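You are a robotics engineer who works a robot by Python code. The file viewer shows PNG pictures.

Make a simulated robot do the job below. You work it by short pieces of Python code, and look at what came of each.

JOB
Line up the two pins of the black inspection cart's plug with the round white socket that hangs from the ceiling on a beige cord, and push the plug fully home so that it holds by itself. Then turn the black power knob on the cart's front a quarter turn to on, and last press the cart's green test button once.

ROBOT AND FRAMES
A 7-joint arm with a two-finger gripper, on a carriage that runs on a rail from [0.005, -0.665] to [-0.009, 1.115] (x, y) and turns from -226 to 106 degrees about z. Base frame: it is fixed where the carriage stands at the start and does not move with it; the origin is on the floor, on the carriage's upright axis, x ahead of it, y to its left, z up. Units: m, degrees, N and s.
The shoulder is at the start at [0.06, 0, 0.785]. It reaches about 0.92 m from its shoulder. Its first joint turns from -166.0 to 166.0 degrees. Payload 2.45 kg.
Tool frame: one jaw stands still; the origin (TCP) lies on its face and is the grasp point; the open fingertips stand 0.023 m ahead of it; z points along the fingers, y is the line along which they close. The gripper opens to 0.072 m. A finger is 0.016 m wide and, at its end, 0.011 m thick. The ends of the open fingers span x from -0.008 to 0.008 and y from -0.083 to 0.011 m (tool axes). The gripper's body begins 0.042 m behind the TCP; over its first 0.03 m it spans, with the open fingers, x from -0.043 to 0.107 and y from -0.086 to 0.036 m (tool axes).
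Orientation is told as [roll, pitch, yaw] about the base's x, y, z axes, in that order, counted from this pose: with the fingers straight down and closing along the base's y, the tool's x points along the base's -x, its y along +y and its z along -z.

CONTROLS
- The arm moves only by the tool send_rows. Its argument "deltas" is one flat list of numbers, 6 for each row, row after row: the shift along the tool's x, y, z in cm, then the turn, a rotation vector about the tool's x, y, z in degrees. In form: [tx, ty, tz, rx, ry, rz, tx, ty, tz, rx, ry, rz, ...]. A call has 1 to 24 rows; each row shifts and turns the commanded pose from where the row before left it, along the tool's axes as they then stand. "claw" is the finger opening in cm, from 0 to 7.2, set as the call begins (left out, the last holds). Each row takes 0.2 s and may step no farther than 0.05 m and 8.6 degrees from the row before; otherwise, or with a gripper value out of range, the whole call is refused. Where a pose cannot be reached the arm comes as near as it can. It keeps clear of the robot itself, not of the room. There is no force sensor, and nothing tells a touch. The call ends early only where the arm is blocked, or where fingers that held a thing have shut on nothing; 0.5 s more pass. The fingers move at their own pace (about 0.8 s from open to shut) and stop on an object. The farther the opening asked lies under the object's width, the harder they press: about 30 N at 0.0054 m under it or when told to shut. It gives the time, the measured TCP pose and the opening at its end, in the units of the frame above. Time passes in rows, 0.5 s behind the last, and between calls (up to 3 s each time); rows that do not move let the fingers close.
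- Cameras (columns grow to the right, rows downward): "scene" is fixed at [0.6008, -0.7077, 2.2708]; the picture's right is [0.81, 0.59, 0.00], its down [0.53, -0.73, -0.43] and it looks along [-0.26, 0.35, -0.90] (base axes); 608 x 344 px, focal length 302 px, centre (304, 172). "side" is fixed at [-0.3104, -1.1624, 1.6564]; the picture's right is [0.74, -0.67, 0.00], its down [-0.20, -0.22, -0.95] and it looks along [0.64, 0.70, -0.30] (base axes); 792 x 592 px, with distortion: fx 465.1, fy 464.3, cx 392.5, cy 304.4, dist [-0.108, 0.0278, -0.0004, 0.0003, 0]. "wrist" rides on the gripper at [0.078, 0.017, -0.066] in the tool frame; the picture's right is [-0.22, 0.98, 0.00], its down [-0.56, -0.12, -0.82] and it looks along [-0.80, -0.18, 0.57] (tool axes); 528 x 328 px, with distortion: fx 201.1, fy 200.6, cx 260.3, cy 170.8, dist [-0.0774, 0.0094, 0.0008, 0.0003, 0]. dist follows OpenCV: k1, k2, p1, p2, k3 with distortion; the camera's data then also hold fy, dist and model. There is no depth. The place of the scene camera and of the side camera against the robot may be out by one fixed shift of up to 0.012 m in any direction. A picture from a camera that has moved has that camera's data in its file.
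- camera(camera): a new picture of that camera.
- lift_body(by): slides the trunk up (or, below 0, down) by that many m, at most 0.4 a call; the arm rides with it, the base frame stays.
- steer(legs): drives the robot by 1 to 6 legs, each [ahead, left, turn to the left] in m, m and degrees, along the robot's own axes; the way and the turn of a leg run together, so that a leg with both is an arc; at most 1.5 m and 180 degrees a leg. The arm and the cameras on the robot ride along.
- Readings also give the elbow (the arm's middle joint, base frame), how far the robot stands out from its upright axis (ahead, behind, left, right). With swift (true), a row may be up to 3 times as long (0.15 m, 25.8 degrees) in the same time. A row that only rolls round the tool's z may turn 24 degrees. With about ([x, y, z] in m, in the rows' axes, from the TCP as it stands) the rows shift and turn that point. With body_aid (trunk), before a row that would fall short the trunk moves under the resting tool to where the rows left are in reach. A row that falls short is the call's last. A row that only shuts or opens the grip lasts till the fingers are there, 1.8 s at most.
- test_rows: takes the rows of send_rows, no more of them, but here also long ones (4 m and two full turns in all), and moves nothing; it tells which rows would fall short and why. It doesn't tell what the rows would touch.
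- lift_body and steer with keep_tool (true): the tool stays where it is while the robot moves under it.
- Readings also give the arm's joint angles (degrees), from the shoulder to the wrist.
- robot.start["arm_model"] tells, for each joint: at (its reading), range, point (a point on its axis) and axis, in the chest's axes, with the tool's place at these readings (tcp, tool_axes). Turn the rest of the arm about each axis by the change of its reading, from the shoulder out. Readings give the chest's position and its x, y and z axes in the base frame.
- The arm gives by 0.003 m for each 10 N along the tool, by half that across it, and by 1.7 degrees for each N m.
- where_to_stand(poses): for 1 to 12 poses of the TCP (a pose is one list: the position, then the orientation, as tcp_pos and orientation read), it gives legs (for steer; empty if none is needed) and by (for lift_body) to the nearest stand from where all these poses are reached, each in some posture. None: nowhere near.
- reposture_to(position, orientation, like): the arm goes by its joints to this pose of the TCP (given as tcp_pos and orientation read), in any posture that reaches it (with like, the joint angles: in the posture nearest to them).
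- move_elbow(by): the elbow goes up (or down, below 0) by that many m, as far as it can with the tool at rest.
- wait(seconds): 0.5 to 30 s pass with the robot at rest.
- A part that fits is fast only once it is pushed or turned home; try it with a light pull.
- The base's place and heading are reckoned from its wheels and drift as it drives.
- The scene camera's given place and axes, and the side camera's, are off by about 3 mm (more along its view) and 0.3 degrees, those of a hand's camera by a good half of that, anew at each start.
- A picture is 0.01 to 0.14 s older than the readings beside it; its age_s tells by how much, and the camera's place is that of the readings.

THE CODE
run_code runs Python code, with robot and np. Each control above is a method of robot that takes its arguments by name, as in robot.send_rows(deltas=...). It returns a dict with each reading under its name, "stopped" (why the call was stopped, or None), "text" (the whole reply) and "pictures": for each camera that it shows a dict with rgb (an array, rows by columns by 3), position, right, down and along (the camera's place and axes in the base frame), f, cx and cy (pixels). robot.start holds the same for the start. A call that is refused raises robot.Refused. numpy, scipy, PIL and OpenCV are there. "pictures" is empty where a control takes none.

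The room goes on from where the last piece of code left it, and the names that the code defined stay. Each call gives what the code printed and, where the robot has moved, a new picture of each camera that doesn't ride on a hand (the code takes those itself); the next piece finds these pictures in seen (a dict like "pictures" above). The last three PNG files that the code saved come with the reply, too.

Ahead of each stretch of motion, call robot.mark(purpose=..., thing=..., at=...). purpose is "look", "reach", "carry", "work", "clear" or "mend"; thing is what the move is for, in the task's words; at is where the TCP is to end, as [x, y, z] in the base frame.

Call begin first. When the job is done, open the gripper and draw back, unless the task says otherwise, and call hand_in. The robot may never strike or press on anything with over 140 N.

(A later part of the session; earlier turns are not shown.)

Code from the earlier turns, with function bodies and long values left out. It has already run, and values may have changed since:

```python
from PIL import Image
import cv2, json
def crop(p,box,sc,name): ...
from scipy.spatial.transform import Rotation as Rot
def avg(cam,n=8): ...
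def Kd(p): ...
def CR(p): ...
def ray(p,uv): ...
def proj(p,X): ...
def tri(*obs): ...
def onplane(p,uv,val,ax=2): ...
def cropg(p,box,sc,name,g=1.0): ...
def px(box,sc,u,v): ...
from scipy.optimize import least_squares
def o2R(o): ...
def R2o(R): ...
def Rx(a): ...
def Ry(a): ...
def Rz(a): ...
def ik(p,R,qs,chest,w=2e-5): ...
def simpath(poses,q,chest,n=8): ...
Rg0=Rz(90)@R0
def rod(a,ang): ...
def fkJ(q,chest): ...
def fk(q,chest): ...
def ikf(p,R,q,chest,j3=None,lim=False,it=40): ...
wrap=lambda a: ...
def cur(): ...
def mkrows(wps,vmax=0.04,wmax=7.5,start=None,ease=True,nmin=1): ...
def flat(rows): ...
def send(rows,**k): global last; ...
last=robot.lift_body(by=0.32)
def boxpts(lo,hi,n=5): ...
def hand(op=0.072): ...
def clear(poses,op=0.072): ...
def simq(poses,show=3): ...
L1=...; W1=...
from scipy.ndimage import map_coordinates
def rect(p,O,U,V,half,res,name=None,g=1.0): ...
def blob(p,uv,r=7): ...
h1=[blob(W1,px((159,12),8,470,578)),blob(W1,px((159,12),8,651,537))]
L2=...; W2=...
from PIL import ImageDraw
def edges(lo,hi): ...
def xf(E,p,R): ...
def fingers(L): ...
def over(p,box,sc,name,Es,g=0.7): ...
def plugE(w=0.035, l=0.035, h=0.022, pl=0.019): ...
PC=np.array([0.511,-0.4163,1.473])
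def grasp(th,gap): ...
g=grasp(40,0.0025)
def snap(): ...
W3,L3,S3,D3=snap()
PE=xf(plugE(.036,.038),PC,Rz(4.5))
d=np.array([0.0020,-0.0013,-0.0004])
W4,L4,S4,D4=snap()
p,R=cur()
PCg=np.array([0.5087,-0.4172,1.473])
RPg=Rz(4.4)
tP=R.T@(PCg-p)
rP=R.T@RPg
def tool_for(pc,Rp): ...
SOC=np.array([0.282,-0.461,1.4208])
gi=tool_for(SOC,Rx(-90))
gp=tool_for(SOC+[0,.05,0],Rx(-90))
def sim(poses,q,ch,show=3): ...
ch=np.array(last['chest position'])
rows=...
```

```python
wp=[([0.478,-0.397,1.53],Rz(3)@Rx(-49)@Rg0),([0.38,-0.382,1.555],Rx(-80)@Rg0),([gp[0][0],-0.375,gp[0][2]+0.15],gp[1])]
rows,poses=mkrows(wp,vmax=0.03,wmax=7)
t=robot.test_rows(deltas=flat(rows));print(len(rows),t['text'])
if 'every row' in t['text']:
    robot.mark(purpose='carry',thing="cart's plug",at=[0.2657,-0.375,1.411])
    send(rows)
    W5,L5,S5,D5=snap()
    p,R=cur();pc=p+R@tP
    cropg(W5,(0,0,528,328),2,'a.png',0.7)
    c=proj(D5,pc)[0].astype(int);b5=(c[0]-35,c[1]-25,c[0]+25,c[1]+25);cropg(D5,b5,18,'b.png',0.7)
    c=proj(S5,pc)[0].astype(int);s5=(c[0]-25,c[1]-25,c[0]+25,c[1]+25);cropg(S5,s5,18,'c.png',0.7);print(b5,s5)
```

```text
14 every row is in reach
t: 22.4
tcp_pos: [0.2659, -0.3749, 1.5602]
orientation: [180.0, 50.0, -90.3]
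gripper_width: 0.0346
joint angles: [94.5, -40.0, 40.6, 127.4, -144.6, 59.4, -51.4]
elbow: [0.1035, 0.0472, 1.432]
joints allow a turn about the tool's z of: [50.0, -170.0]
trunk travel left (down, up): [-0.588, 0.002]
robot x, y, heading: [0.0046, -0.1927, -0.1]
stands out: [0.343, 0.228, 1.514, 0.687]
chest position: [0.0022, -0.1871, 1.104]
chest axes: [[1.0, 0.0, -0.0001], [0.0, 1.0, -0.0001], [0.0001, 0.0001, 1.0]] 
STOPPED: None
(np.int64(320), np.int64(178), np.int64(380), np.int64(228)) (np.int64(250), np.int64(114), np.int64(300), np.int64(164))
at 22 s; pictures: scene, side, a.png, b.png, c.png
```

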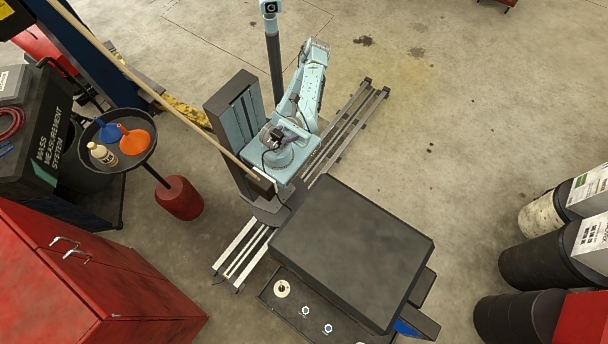

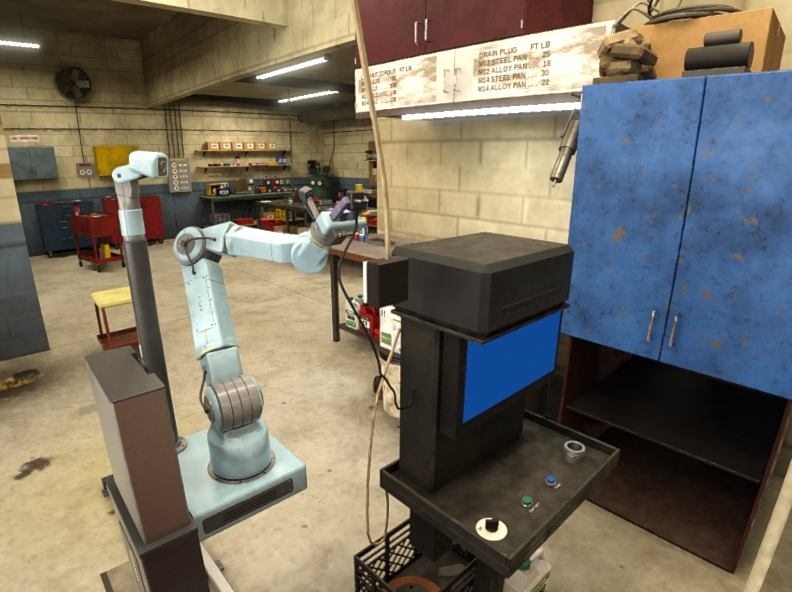

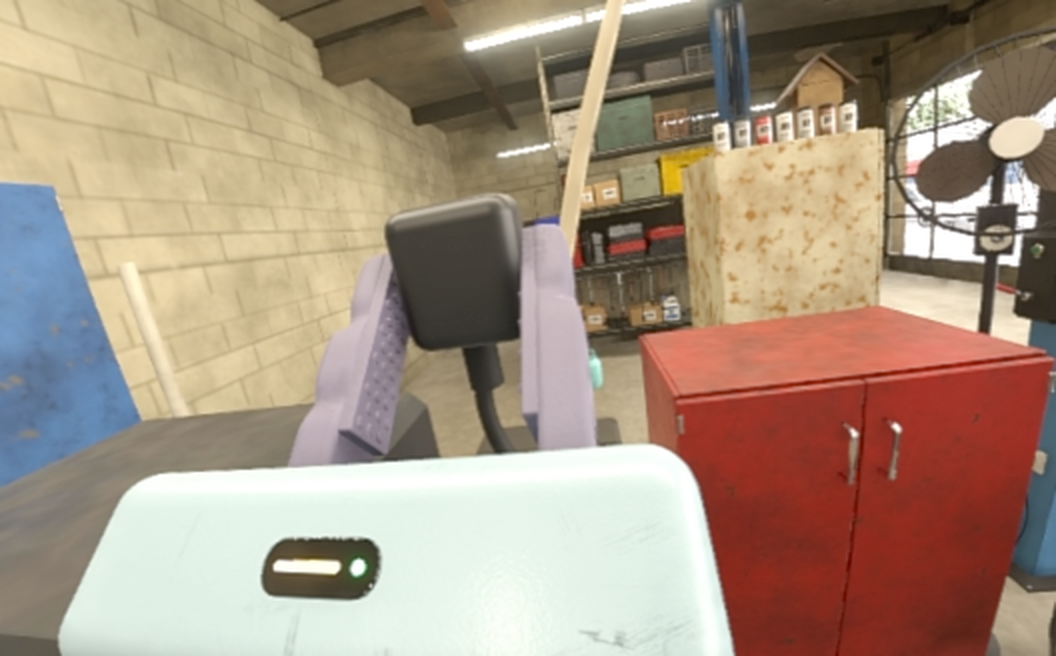

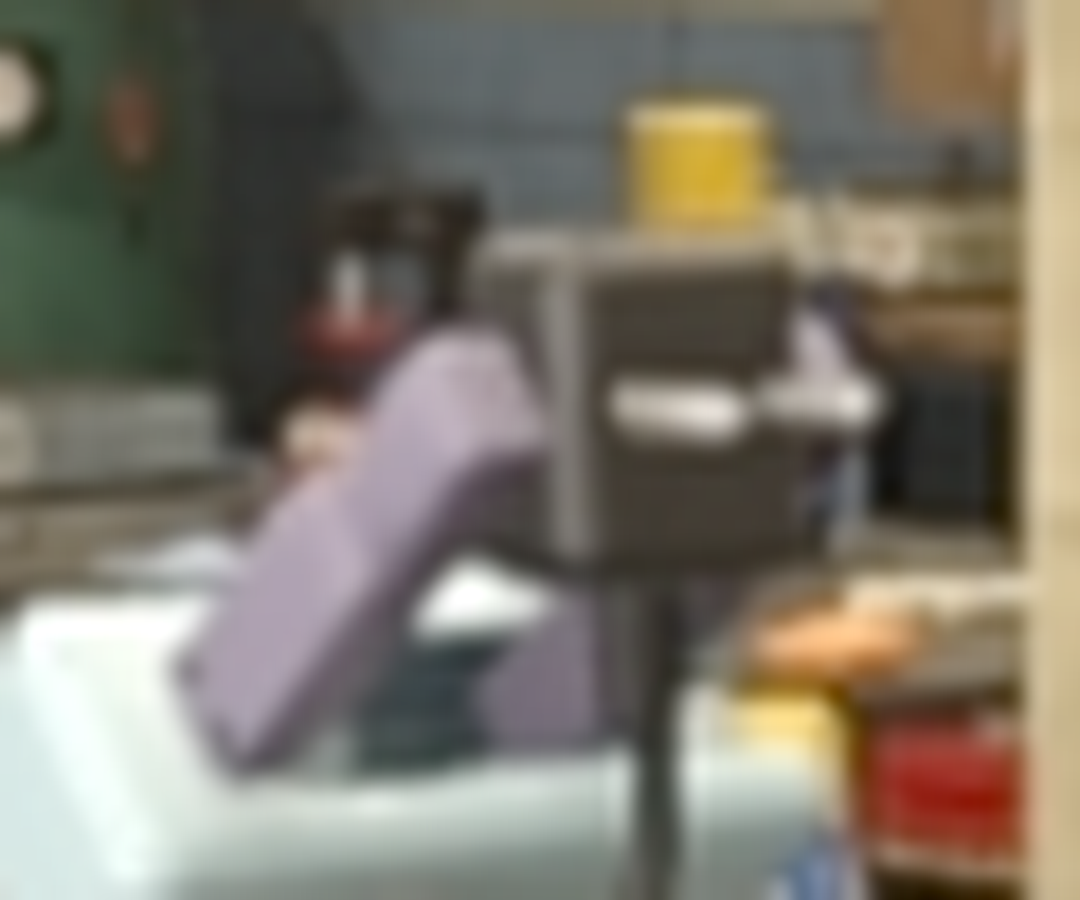

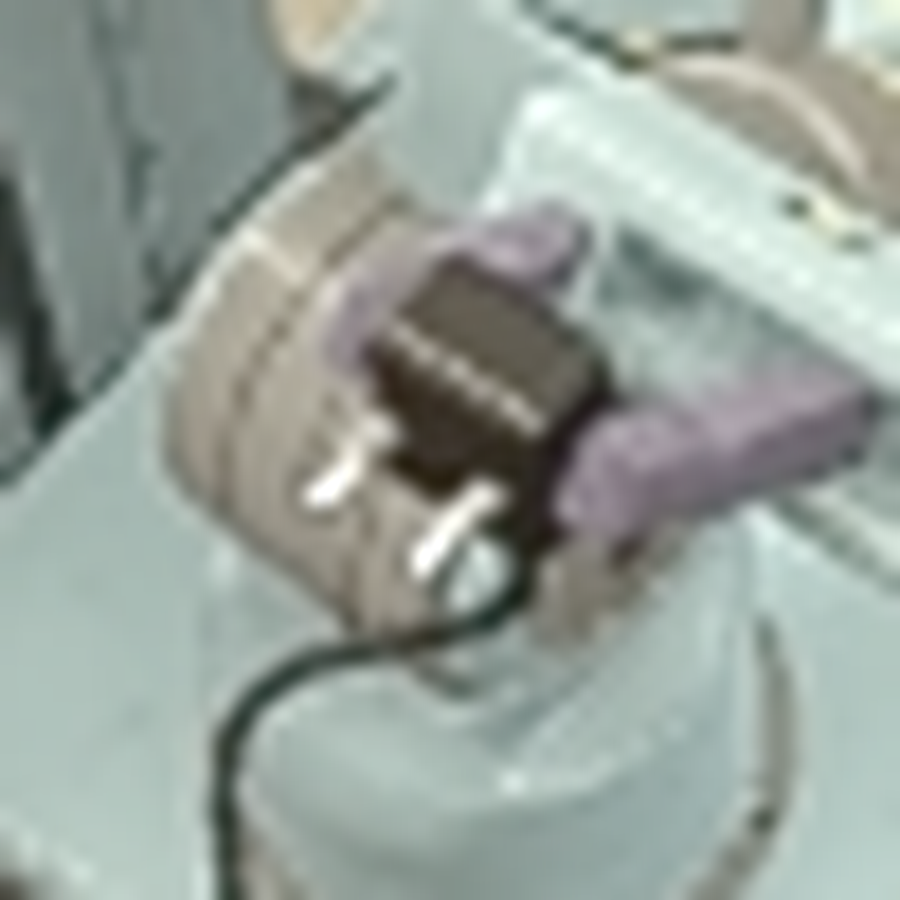

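```python
robot.mark(purpose='carry',thing="cart's plug",at=[0.2657,-0.375,1.411])
last=robot.lift_body(by=-0.15);print(last['text'])
W6,L6,S6,D6=snap()
p,R=cur();pc=p+R@tP
cropg(W6,(140,60,340,220),6,'a.png',0.8)
cropg(D6,(320,250,390,305),16,'b.png',0.7)
cropg(S6,(245,145,305,200),18,'c.png',0.7)
```

```text
t: 24.8
tcp_pos: [0.2678, -0.3745, 1.4118]
orientation: [179.9, 50.0, -90.4]
gripper_width: 0.0346
joint angles: [95.2, -40.3, 40.8, 127.3, -144.6, 58.8, -50.8]
elbow: [0.1071, 0.0486, 1.2819]
trunk travel left (down, up): [-0.438, 0.152]
robot x, y, heading: [0.0046, -0.1928, -0.1]
stands out: [0.343, 0.228, 1.514, 0.687]
chest position: [0.0035, -0.1884, 0.9546]
chest axes: [[1.0, 0.0, 0.0], [0.0, 1.0, 0.0], [0.0, 0.0, 1.0]]
at 25 s; pictures: scene, side, a.png, b.png, c.png
```

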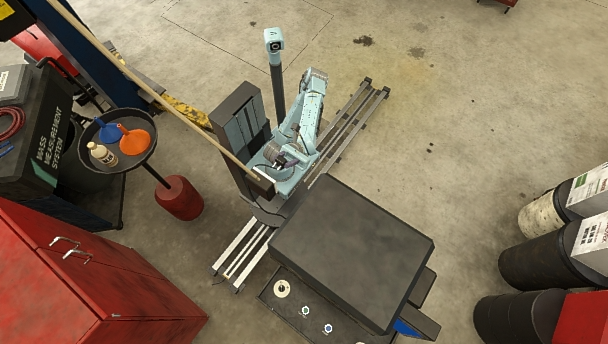

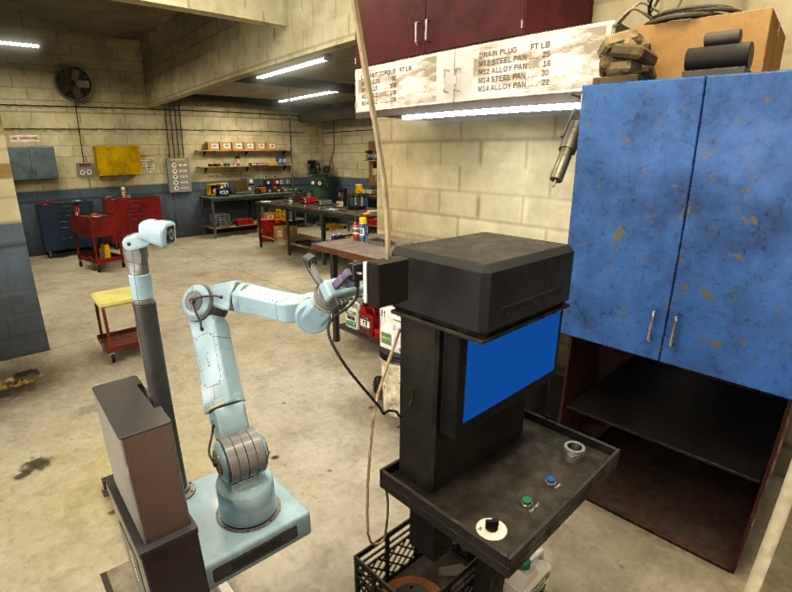

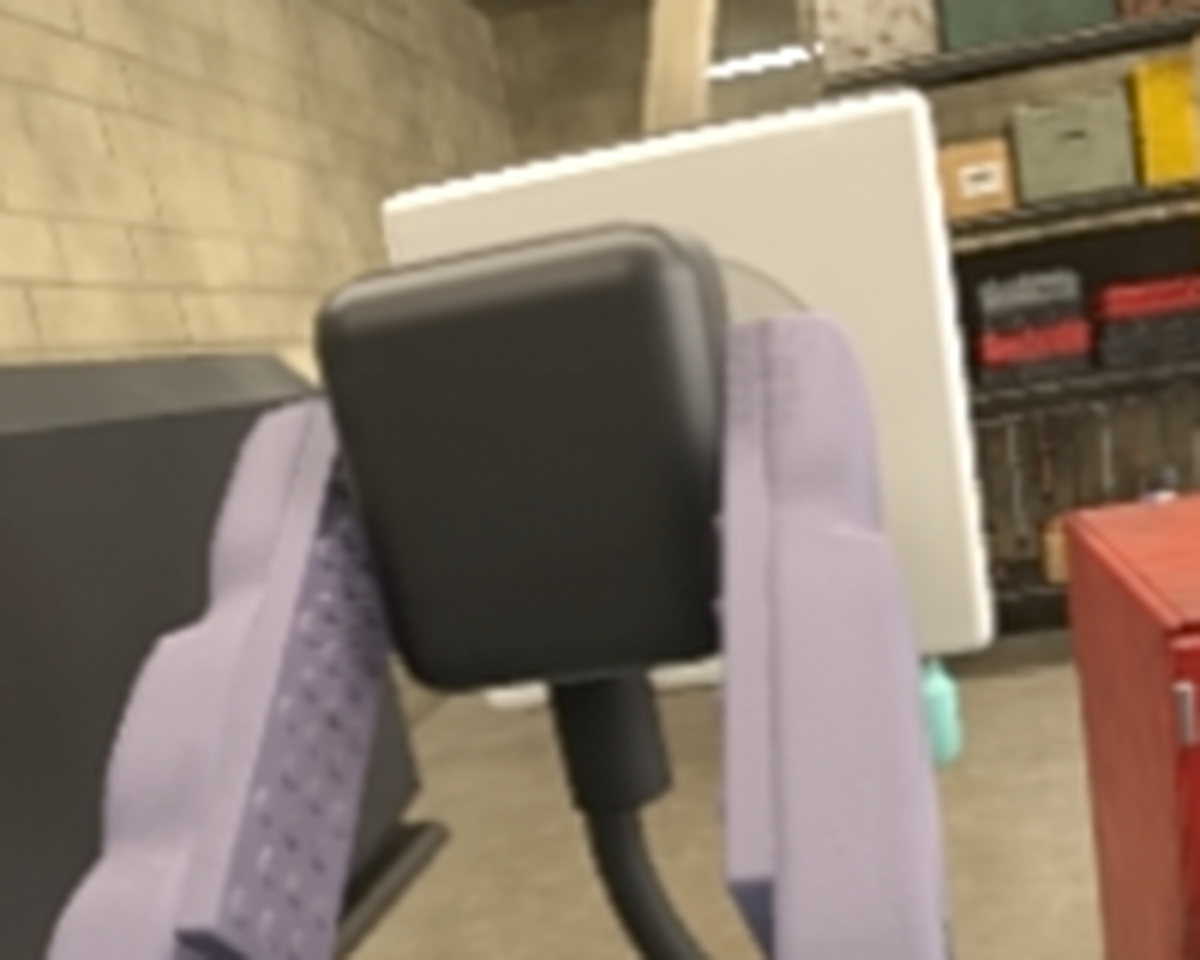

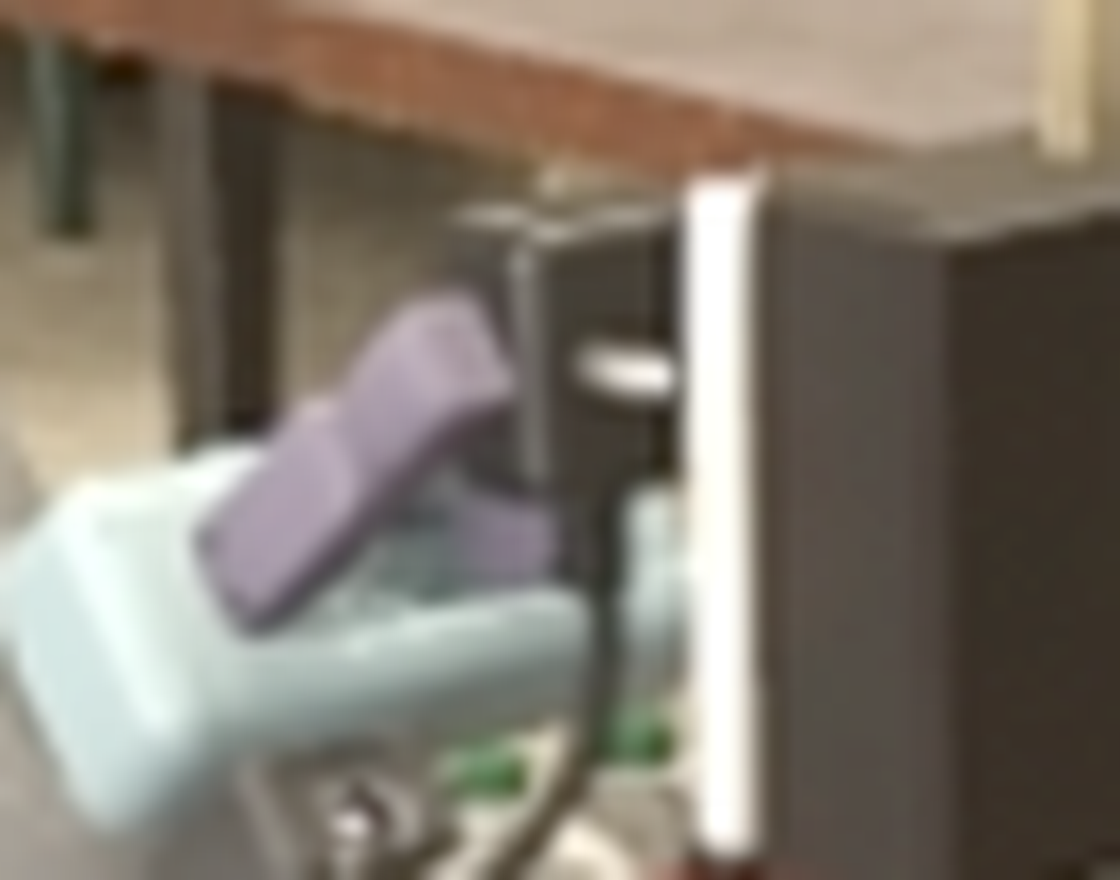

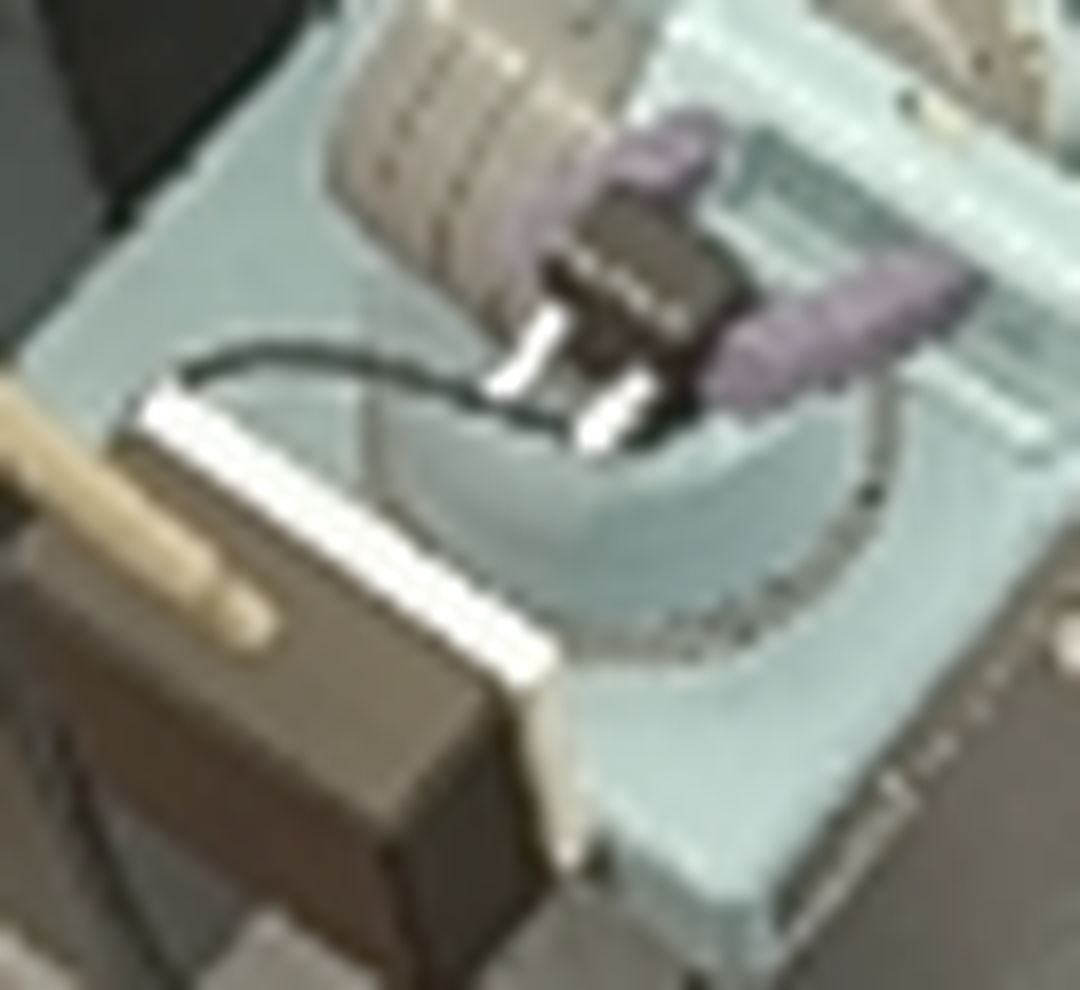

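```python
from scipy.spatial import ConvexHull
sph=np.random.RandomState(0).randn(1500,3);sph/=np.linalg.norm(sph,axis=1)[:,None]
def sil(p,c,R,half,r,step=1.0):
    X=(boxpts(-(np.array(half)-r),np.array(half)-r,2)[:,None]+r*sph).reshape(-1,3)@R.T+c
    Xc=(X-p['position'])@CR(p);n=Xc[:,:2]/Xc[:,2:];hv=ConvexHull(n).vertices;n=n[np.r_[hv,hv[0]]]
    s_=np.r_[0,np.cumsum(np.linalg.norm(np.diff(n,axis=0),axis=1))];t=np.arange(0,s_[-1],step/p['f'])
    n=np.c_[np.interp(t,s_,n[:,0]),np.interp(t,s_,n[:,1]),np.ones(len(t))]
    uv=proj(p,n@CR(p).T+p['position']);T=np.roll(uv,-1,0)-np.roll(uv,1,0);N=np.c_[T[:,1],-T[:,0]];N/=np.linalg.norm(N,axis=1)[:,None]
    return uv,N
def findedge(p,uv,N,sign,rng=3,thr=8):
    g=p['rgb'].astype(float).mean(2);t=np.arange(-rng,rng+.01,.1);out=[];ok=[]
    P=uv[:,None]+t[None,:,None]*N[:,None]
    f=lambda Q:map_coordinates(g,[Q[...,1],Q[...,0]],order=3,mode='nearest')
    G=sign*(f(P+.6*N[:,None])-f(P-.6*N[:,None]));k=G.argmax(1)
    return P[np.arange(len(k)),k],(G.max(1)>thr)&(k>0)&(k<len(t)-1)
def rays(p,uv):
    K,d=Kd(p);x=cv2.undistortPointsIter(np.array(uv,float)[:,None],K,d,None,None,(3,100,1e-10))[:,0]
    r=np.c_[x,np.ones(len(x))]@CR(p).T;return r/np.linalg.norm(r,axis=1)[:,None]
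def rdist(o,D,c,R,half,r):
    o=R.T@(o-c);D=D@R;h=np.array(half)-r;best=np.full(len(D),9.)
    for a,b in edges(-h,h):
        A=(a-o)-(D@(a-o))[:,None]*D;E=(b-a)-(D@(b-a))[:,None]*D
        t=np.clip(-(A*E).sum(1)/(E*E).sum(1),0,1);best=np.minimum(best,np.linalg.norm(A+t[:,None]*E,axis=1))
    return best-r
def inpoly(uv,poly): return np.array([cv2.pointPolygonTest(np.array(poly,np.float32),(float(u),float(v)),False)>=0 for u,v in uv])
FIX=[(257,110),(283,108),(303,230),(257,235)];MOV=[(170,124),(197,123),(210,170),(200,235),(140,235)];CORD=[(228,168),(251,165),(256,200),(232,200)]
def showpts(p,box,sc,name,sets,g=.8):
    a=(255*(p['rgb']/255.)**g).astype(np.uint8);im=Image.fromarray(a).crop(box);im=im.resize((im.width*sc,im.height*sc),Image.BICUBIC);d=ImageDraw.Draw(im)
    for S,col in zip(sets,['red','lime','cyan','yellow','blue']):
        for u,v in (np.array(S)-box[:2]+.5)*sc:d.ellipse([u-1.2,v-1.2,u+1.2,v+1.2],fill=col)
    im.save(name)
p,R=cur();Rp6=R@rP;cp6=p+R@tP+Rp6[:,2]*.011
uv,N=sil(W6,cp6,Rp6,[.018,.019,.011],.004)
E6,ok=findedge(W6,uv,N,1,4);E6=E6[ok&~inpoly(uv,FIX)&~inpoly(uv,MOV)&~inpoly(uv,CORD)]
E5,ok=findedge(W5,uv,N,1,4);E5=E5[ok&~inpoly(uv,FIX)&~inpoly(uv,MOV)&~inpoly(uv,CORD)]
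E4,ok=findedge(W4,uv,N,1,4);E4=E4[ok&~inpoly(uv,FIX)&~inpoly(uv,MOV)&~inpoly(uv,CORD)]
PLG=uv+4*N
us,Ns=sil(W6,SOC+[0,-.005,0],np.eye(3),[.0415,.005,.0415],.002)
ES6,ok=findedge(W6,us,Ns,-1,4);ES6=ES6[ok&~inpoly(us,FIX)&~inpoly(us,PLG)&~inpoly(us,CORD)]
showpts(W6,(180,65,320,190),8,'a.png',[E6,E5,E4,ES6,np.vstack([uv,us])])
u1,N1=sil(W1,SOC+[0,-.005,0],np.eye(3),[.0415,.005,.0415],.002)
ES1,ok=findedge(W1,u1,N1,-1,3);ES1=ES1[ok&~inpoly(u1,FIX)]
showpts(W1,(145,0,295,130),7,'b.png',[ES1,u1])
```

```text
at 25 s; pictures: a.png, b.png
```

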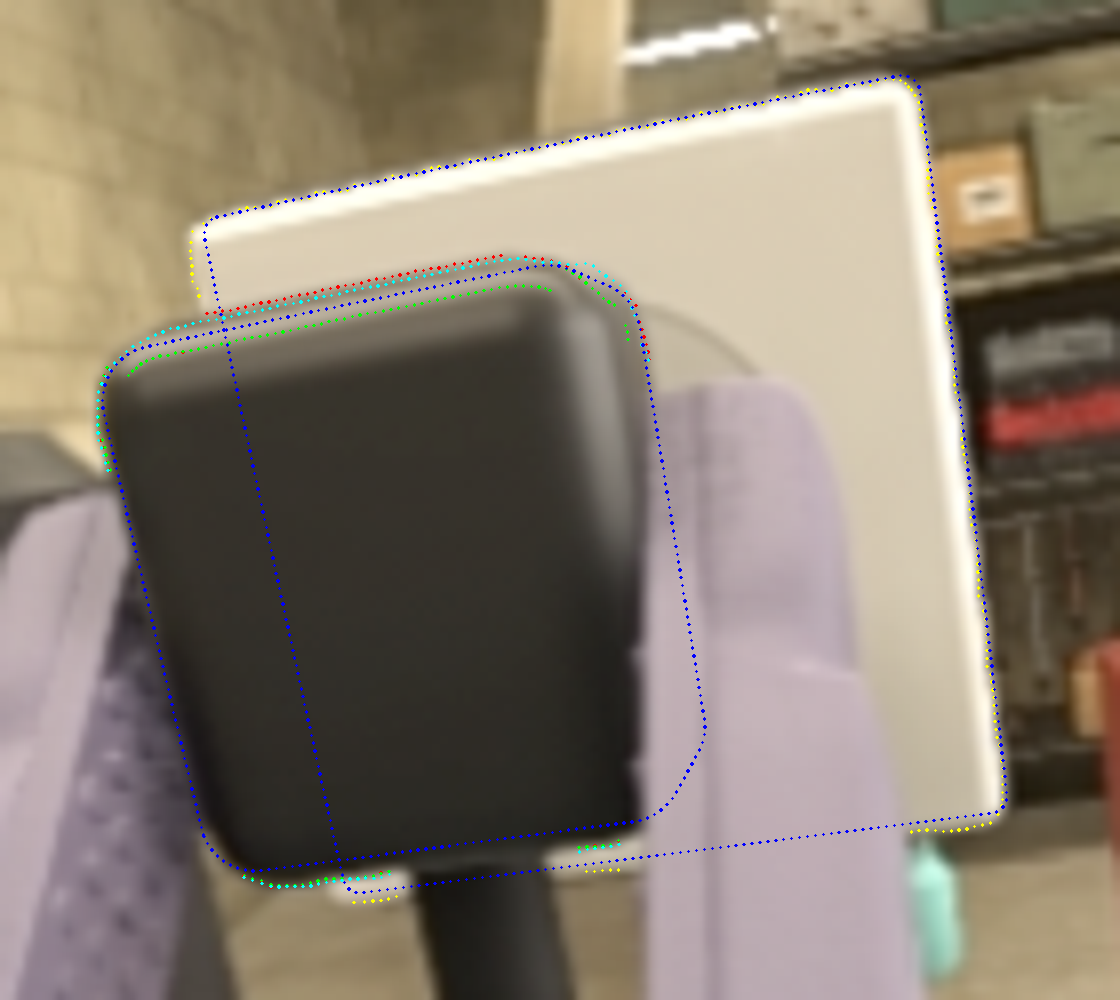

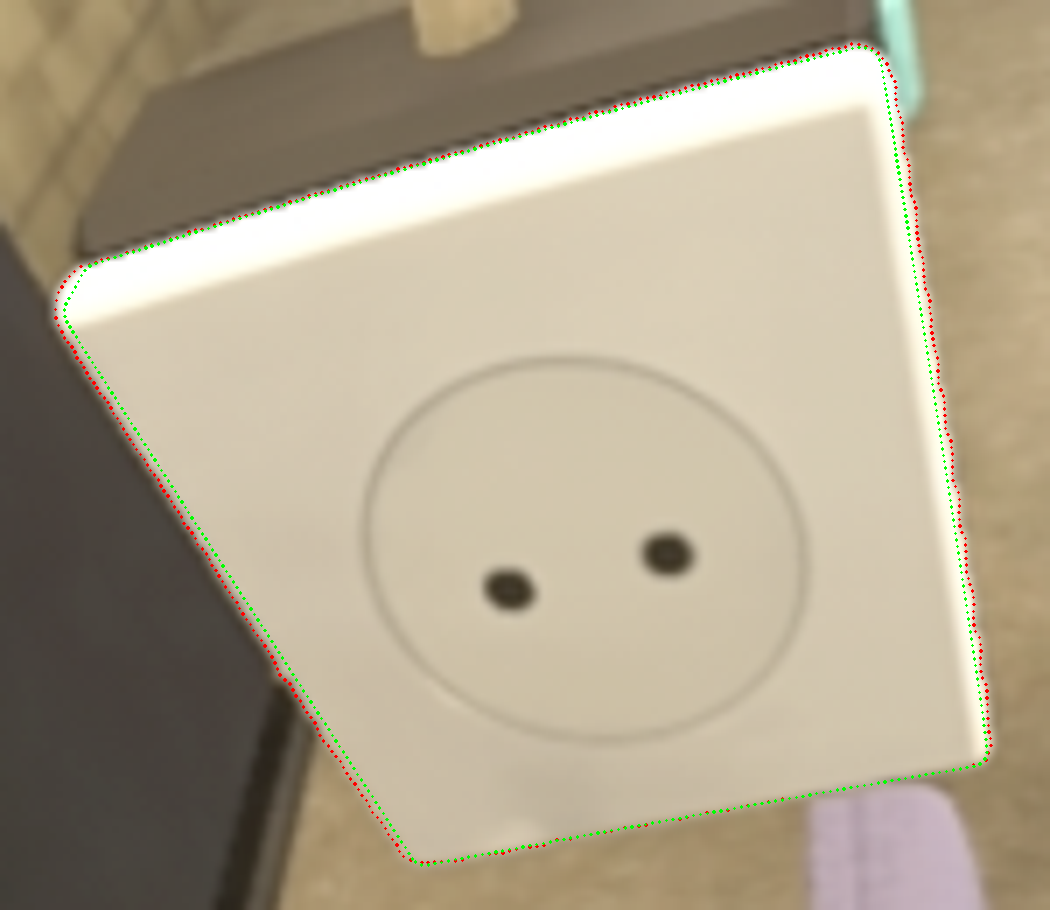

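```python
rv=lambda a:Rot.from_rotvec(a,degrees=True).as_matrix()
# plate shape from W1
D_=rays(W1,ES1)
def f(x):
    c=SOC+x[:3]/1e3;R_=rv(x[3:6]);hs=x[6]/1e3;t=x[7]/1e3
    return np.r_[1e3*rdist(W1['position'],D_,c-R_[:,1]*t,R_,[hs,t,hs],x[8]/1e3),5*(proj(W1,[c+R_[:,0]*.0095,c-R_[:,0]*.0095])-h1).ravel()]
r=least_squares(f,[0,0,0,0,0,0,42,5,2],loss='soft_l1',f_scale=.2);print(r.x,np.std(r.fun),r.fun[-4:]/5);PS=r.x[6:]/1e3
def fitplate(W,E,wr=1.0):
    D_=rays(W,E)
    def f(x):
        c=SOC+x[:3]/1e3;R_=rv(x[3:6])
        return np.r_[1e3*rdist(W['position'],D_,c-R_[:,1]*PS[1],R_,[PS[0],PS[1],PS[0]],PS[2]),wr*x[3:6]]
    r=least_squares(f,np.zeros(6),loss='soft_l1',f_scale=.2);print('plate',SOC+r.x[:3]/1e3,r.x[3:],np.std(r.fun));return SOC+r.x[:3]/1e3
fitplate(W6,ES6,.1);fitplate(W6,ES6,10)
# plug size from W2, W3
Es=[]
for W in (W2,W3):
    u_,N_=sil(W,PC+[0,-.0005,.011],Rz(4.5),[.018,.02,.011],.005)
    E,ok=findedge(W,u_,N_,1,3,5);m=ok&~inpoly(u_,FIX)&~inpoly(u_,CORD if W is W3 else [(225,137),(243,133),(245,150),(228,150)]);Es.append(E[m])
Ds=[rays(W2,Es[0]),rays(W3,Es[1])]
def f(x):
    R_=Rz(4.5)@rv(x[3:6]);c=PC+x[:3]/1e3;half=x[6:9]/1e3
    return np.r_[1e3*rdist(W2['position']+x[10:13]/1e3,Ds[0],c+R_[:,2]*half[2],R_,half,x[9]/1e3),1e3*rdist(W3['position'],Ds[1],c+R_[:,2]*half[2],R_,half,x[9]/1e3),x[10:13]*.5,(x[6]-18)*2,(x[8]-11)*.5]
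r=least_squares(f,[0,0,0,0,0,0,18,20,11,5,0,0,0],loss='soft_l1',f_scale=.15);print(r.x,np.std(r.fun))
PH=r.x[6:9]/1e3;PR=r.x[9]/1e3
Eg=np.vstack([E6[(E6[:,1]>110)|(E6[:,0]>206)],E5[E5[:,1]>112]])
for E in (E4,Eg):
  for wr in (.05,10):
    D_=rays(W6,E);pc0=p+R@tP
    def f(x):
        R_=rv(x[3:6])@Rp6;c=pc0+x[:3]/1e3
        return np.r_[1e3*rdist(W6['position'],D_,c+R_[:,2]*PH[2],R_,PH,PR),wr*x[3:6]]
    r=least_squares(f,np.zeros(6),loss='cauchy',f_scale=.15);print('plug',pc0+r.x[:3]/1e3,r.x[3:],np.median(np.abs(r.fun)))
print(pc0,Rot.from_matrix(Rp6@Rx(90)).as_rotvec(degrees=True))
for W,L in [(W1,L1),(W2,L2),(W3,L3),(W4,L4),(W5,L5),(W6,L6)]:
    R_=o2R(L['orientation']);print(R_.T@(W['position']-L['tcp_pos']),Rot.from_matrix(R_.T@CR(W)).as_rotvec(degrees=True))
```

```text
[-0.1363  1.614   0.7094 -0.6484 -0.1943  0.7708 42.3113  4.801   3.9922] 0.13129296960711245 [-0.0297 -0.0117 -0.0123 -0.045 ]
plate [ 0.283  -0.4595  1.4197] [-1.9825 -0.021  -0.1288] 0.1525083508708124
plate [ 0.283  -0.4595  1.4201] [-0.0052 -0.0059  0.0032] 0.18439723723316245
[ 0.1223 -2.1245  4.1452 -4.2479 -0.8332  0.4401 17.8627 19.6206 11.3715  6.1475 -0.2015 -0.701   1.3486] 0.24127286226597547
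plug [ 0.2826 -0.3971  1.4223] [-3.3902  0.0327 -0.4482] 0.033107448726394685
plug [ 0.2831 -0.3974  1.4215] [-0.0014 -0.0004 -0.0006] 0.050565218097107026
plug [ 0.2827 -0.3968  1.4223] [-1.8577 -0.1975  0.785 ] 0.05198197669095336
plug [ 0.2828 -0.3969  1.4218] [-0.0008 -0.0016 -0.0003] 0.052016262525287314
[ 0.284  -0.4017  1.4216] [ 0.2004  0.1281 -0.247 ]
[ 0.0772  0.0168 -0.0668] [-38.8984 -48.788   93.6312]
[ 0.077   0.0169 -0.0663] [-39.2103 -48.6695  93.6661]
[ 0.0769  0.0172 -0.0653] [-39.0319 -48.7079  93.4672]
[ 0.0765  0.0173 -0.0658] [-39.1794 -48.5627  93.571 ]
[ 0.0784  0.0188 -0.0664] [-38.8308 -48.8935  93.6467]
[ 0.0768  0.0189 -0.0657] [-38.9613 -49.0108  93.6988]
at 25 s; pictures: none, as the robot has not moved
```

```python
def shifted(P,d): Q=dict(P);Q['cx']=P['cx']+d[0];Q['cy']=P['cy']+d[1];return Q
SOC6=np.array([0.283,-0.4595,1.420]);pc6=np.array([0.2828,-0.398,1.4217])
plate=xf(edges([-.0423,-.0096,-.0423],[.0423,0,.0423]),SOC6,np.eye(3))
PE=xf(plugE(.036,.039,.0227),pc6,Rp6)
over(shifted(D6,(2.6,-1.8)),(335,252,385,308),18,'a.png',[plate,PE,fingers(L6)])
over(shifted(S6,(-2,0)),(245,150,295,200),20,'b.png',[plate,PE,fingers(L6)])
p5=np.array(L5['tcp_pos'])
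over(shifted(D5,(2.6,-1.8)),(335,182,375,220),24,'c.png',[[],xf(plugE(.036,.039,.0227),pc6+p5-p,Rp6),fingers(L5)])
```

```text
at 25 s; pictures: a.png, b.png, c.png
```

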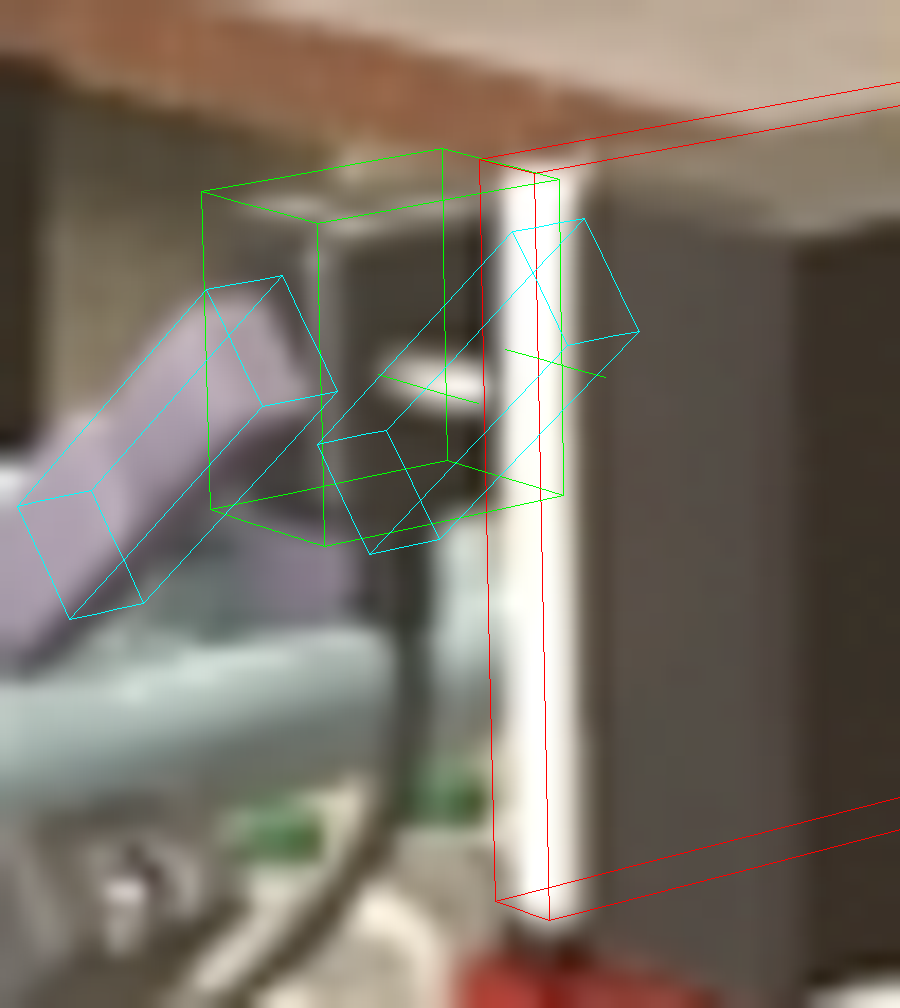

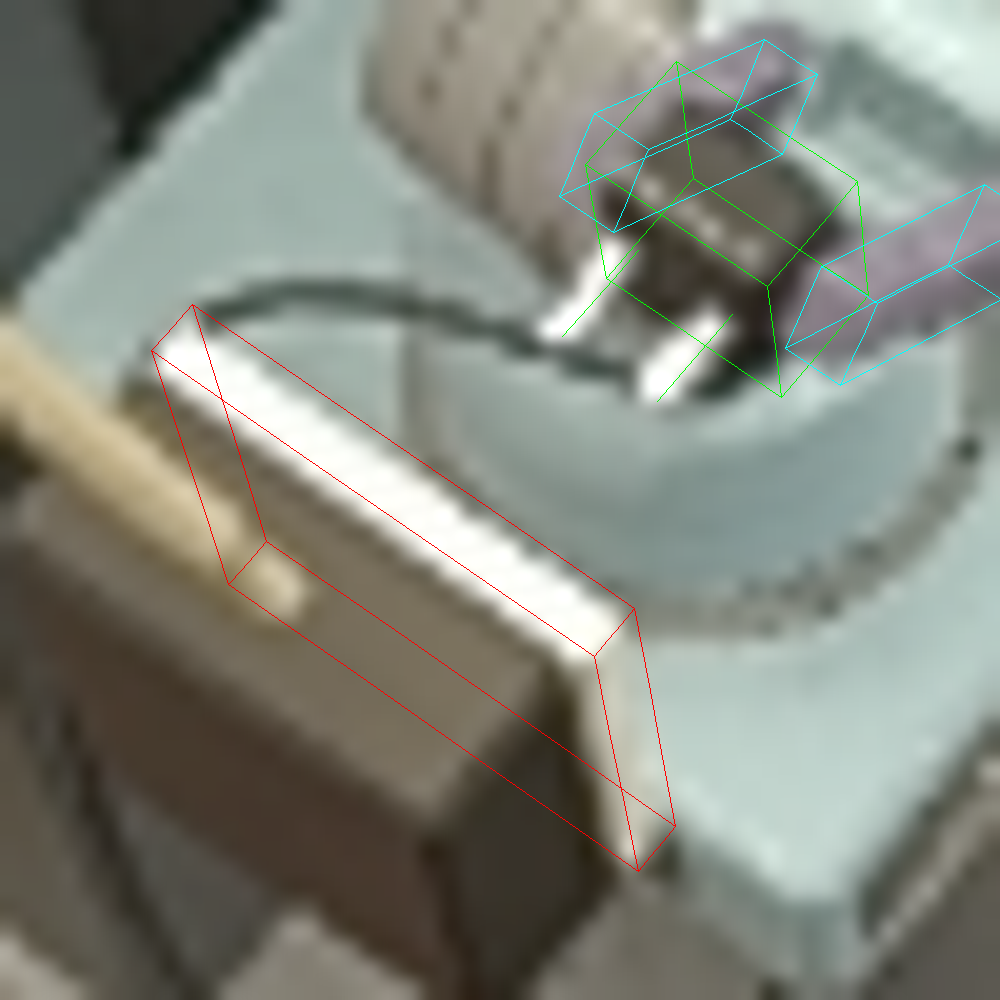

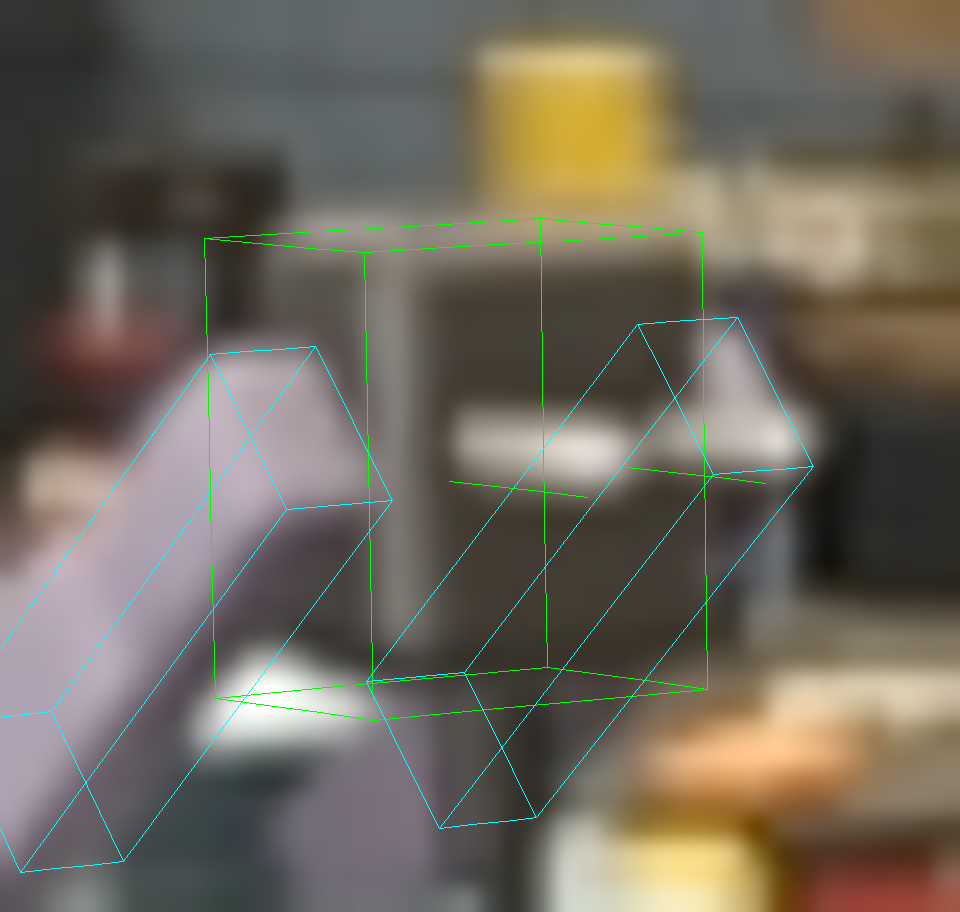

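```python
p,R=cur()
pc6=np.array([0.2825,-0.3985,1.4219]);Rp6b=Rx(-1.2)@Rp6
tP=R.T@(pc6-p);rP=R.T@Rp6b
RS=Rz(0.4)@Rx(-90)
g=tool_for(SOC6+RS[:,2]*0.0245,RS);print(g[0]-p)
rows,poses=mkrows([g],vmax=0.012)
robot.mark(purpose='carry',thing="cart's plug",at=flat(g[0]))
send(rows)
W7,L7,S7,D7=snap()
p,R=cur();pc=p+R@tP;print('plug',pc)
def plateE(W,c):
    us,Ns=sil(W,c+[0,-.0048,0],np.eye(3),[PS[0],PS[1],PS[0]],PS[2])
    E,ok=findedge(W,us,Ns,-1,4);return E[ok&~inpoly(us,FIX)&~inpoly(us,PLG)&~inpoly(us,CORD)&~inpoly(us,MOV)]
ES7=plateE(W7,SOC6);s7=fitplate(W7,ES7,10)
# plug in the camera's frame is constant
pcam=CR(W6).T@(pc6-W6['position'])
print('plug by cam',W7['position']+CR(W7)@pcam)
showpts(W7,(170,50,335,205),7,'a.png',[E6,E5,E4,ES7])
plate=xf(edges([-.0423,-.0096,-.0423],[.0423,0,.0423]),SOC6,np.eye(3))
over(shifted(S7,(-2.3,0.4)),(245,155,290,200),22,'b.png',[plate,xf(plugE(.036,.039,.0227),pc,R@rP)])
cropg(D7,(335,252,385,308),18,'c.png',.7)
```

```text
[ 0.0001 -0.0365 -0.0015]
t: 26.2
tcp_pos: [0.2669, -0.4117, 1.4096]
orientation: [-179.9, 51.0, -89.5]
gripper_width: 0.0346
joint angles: [97.1, -35.1, 41.3, 126.1, -149.3, 61.2, -48.6]
elbow: [0.1128, 0.0186, 1.302]
joints allow a turn about the tool's z of: [260.0, -170.0]
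trunk travel left (down, up): [-0.438, 0.152]
robot x, y, heading: [0.0046, -0.1928, -0.1]
stands out: [0.343, 0.228, 1.514, 0.687]
chest position: [0.0035, -0.1884, 0.9545]
chest axes: [[1.0, 0.0, 0.0], [0.0, 1.0, 0.0001], [0.0, -0.0001, 1.0]] 
STOPPED: None
plug [ 0.2819 -0.4357  1.4193]
plate [ 0.2827 -0.4601  1.4191] [-0.0291 -0.0004  0.0352] 0.3674120771256509
plug by cam [ 0.2833 -0.4352  1.4191]
at 26 s; pictures: scene, side, a.png, b.png, c.png
```

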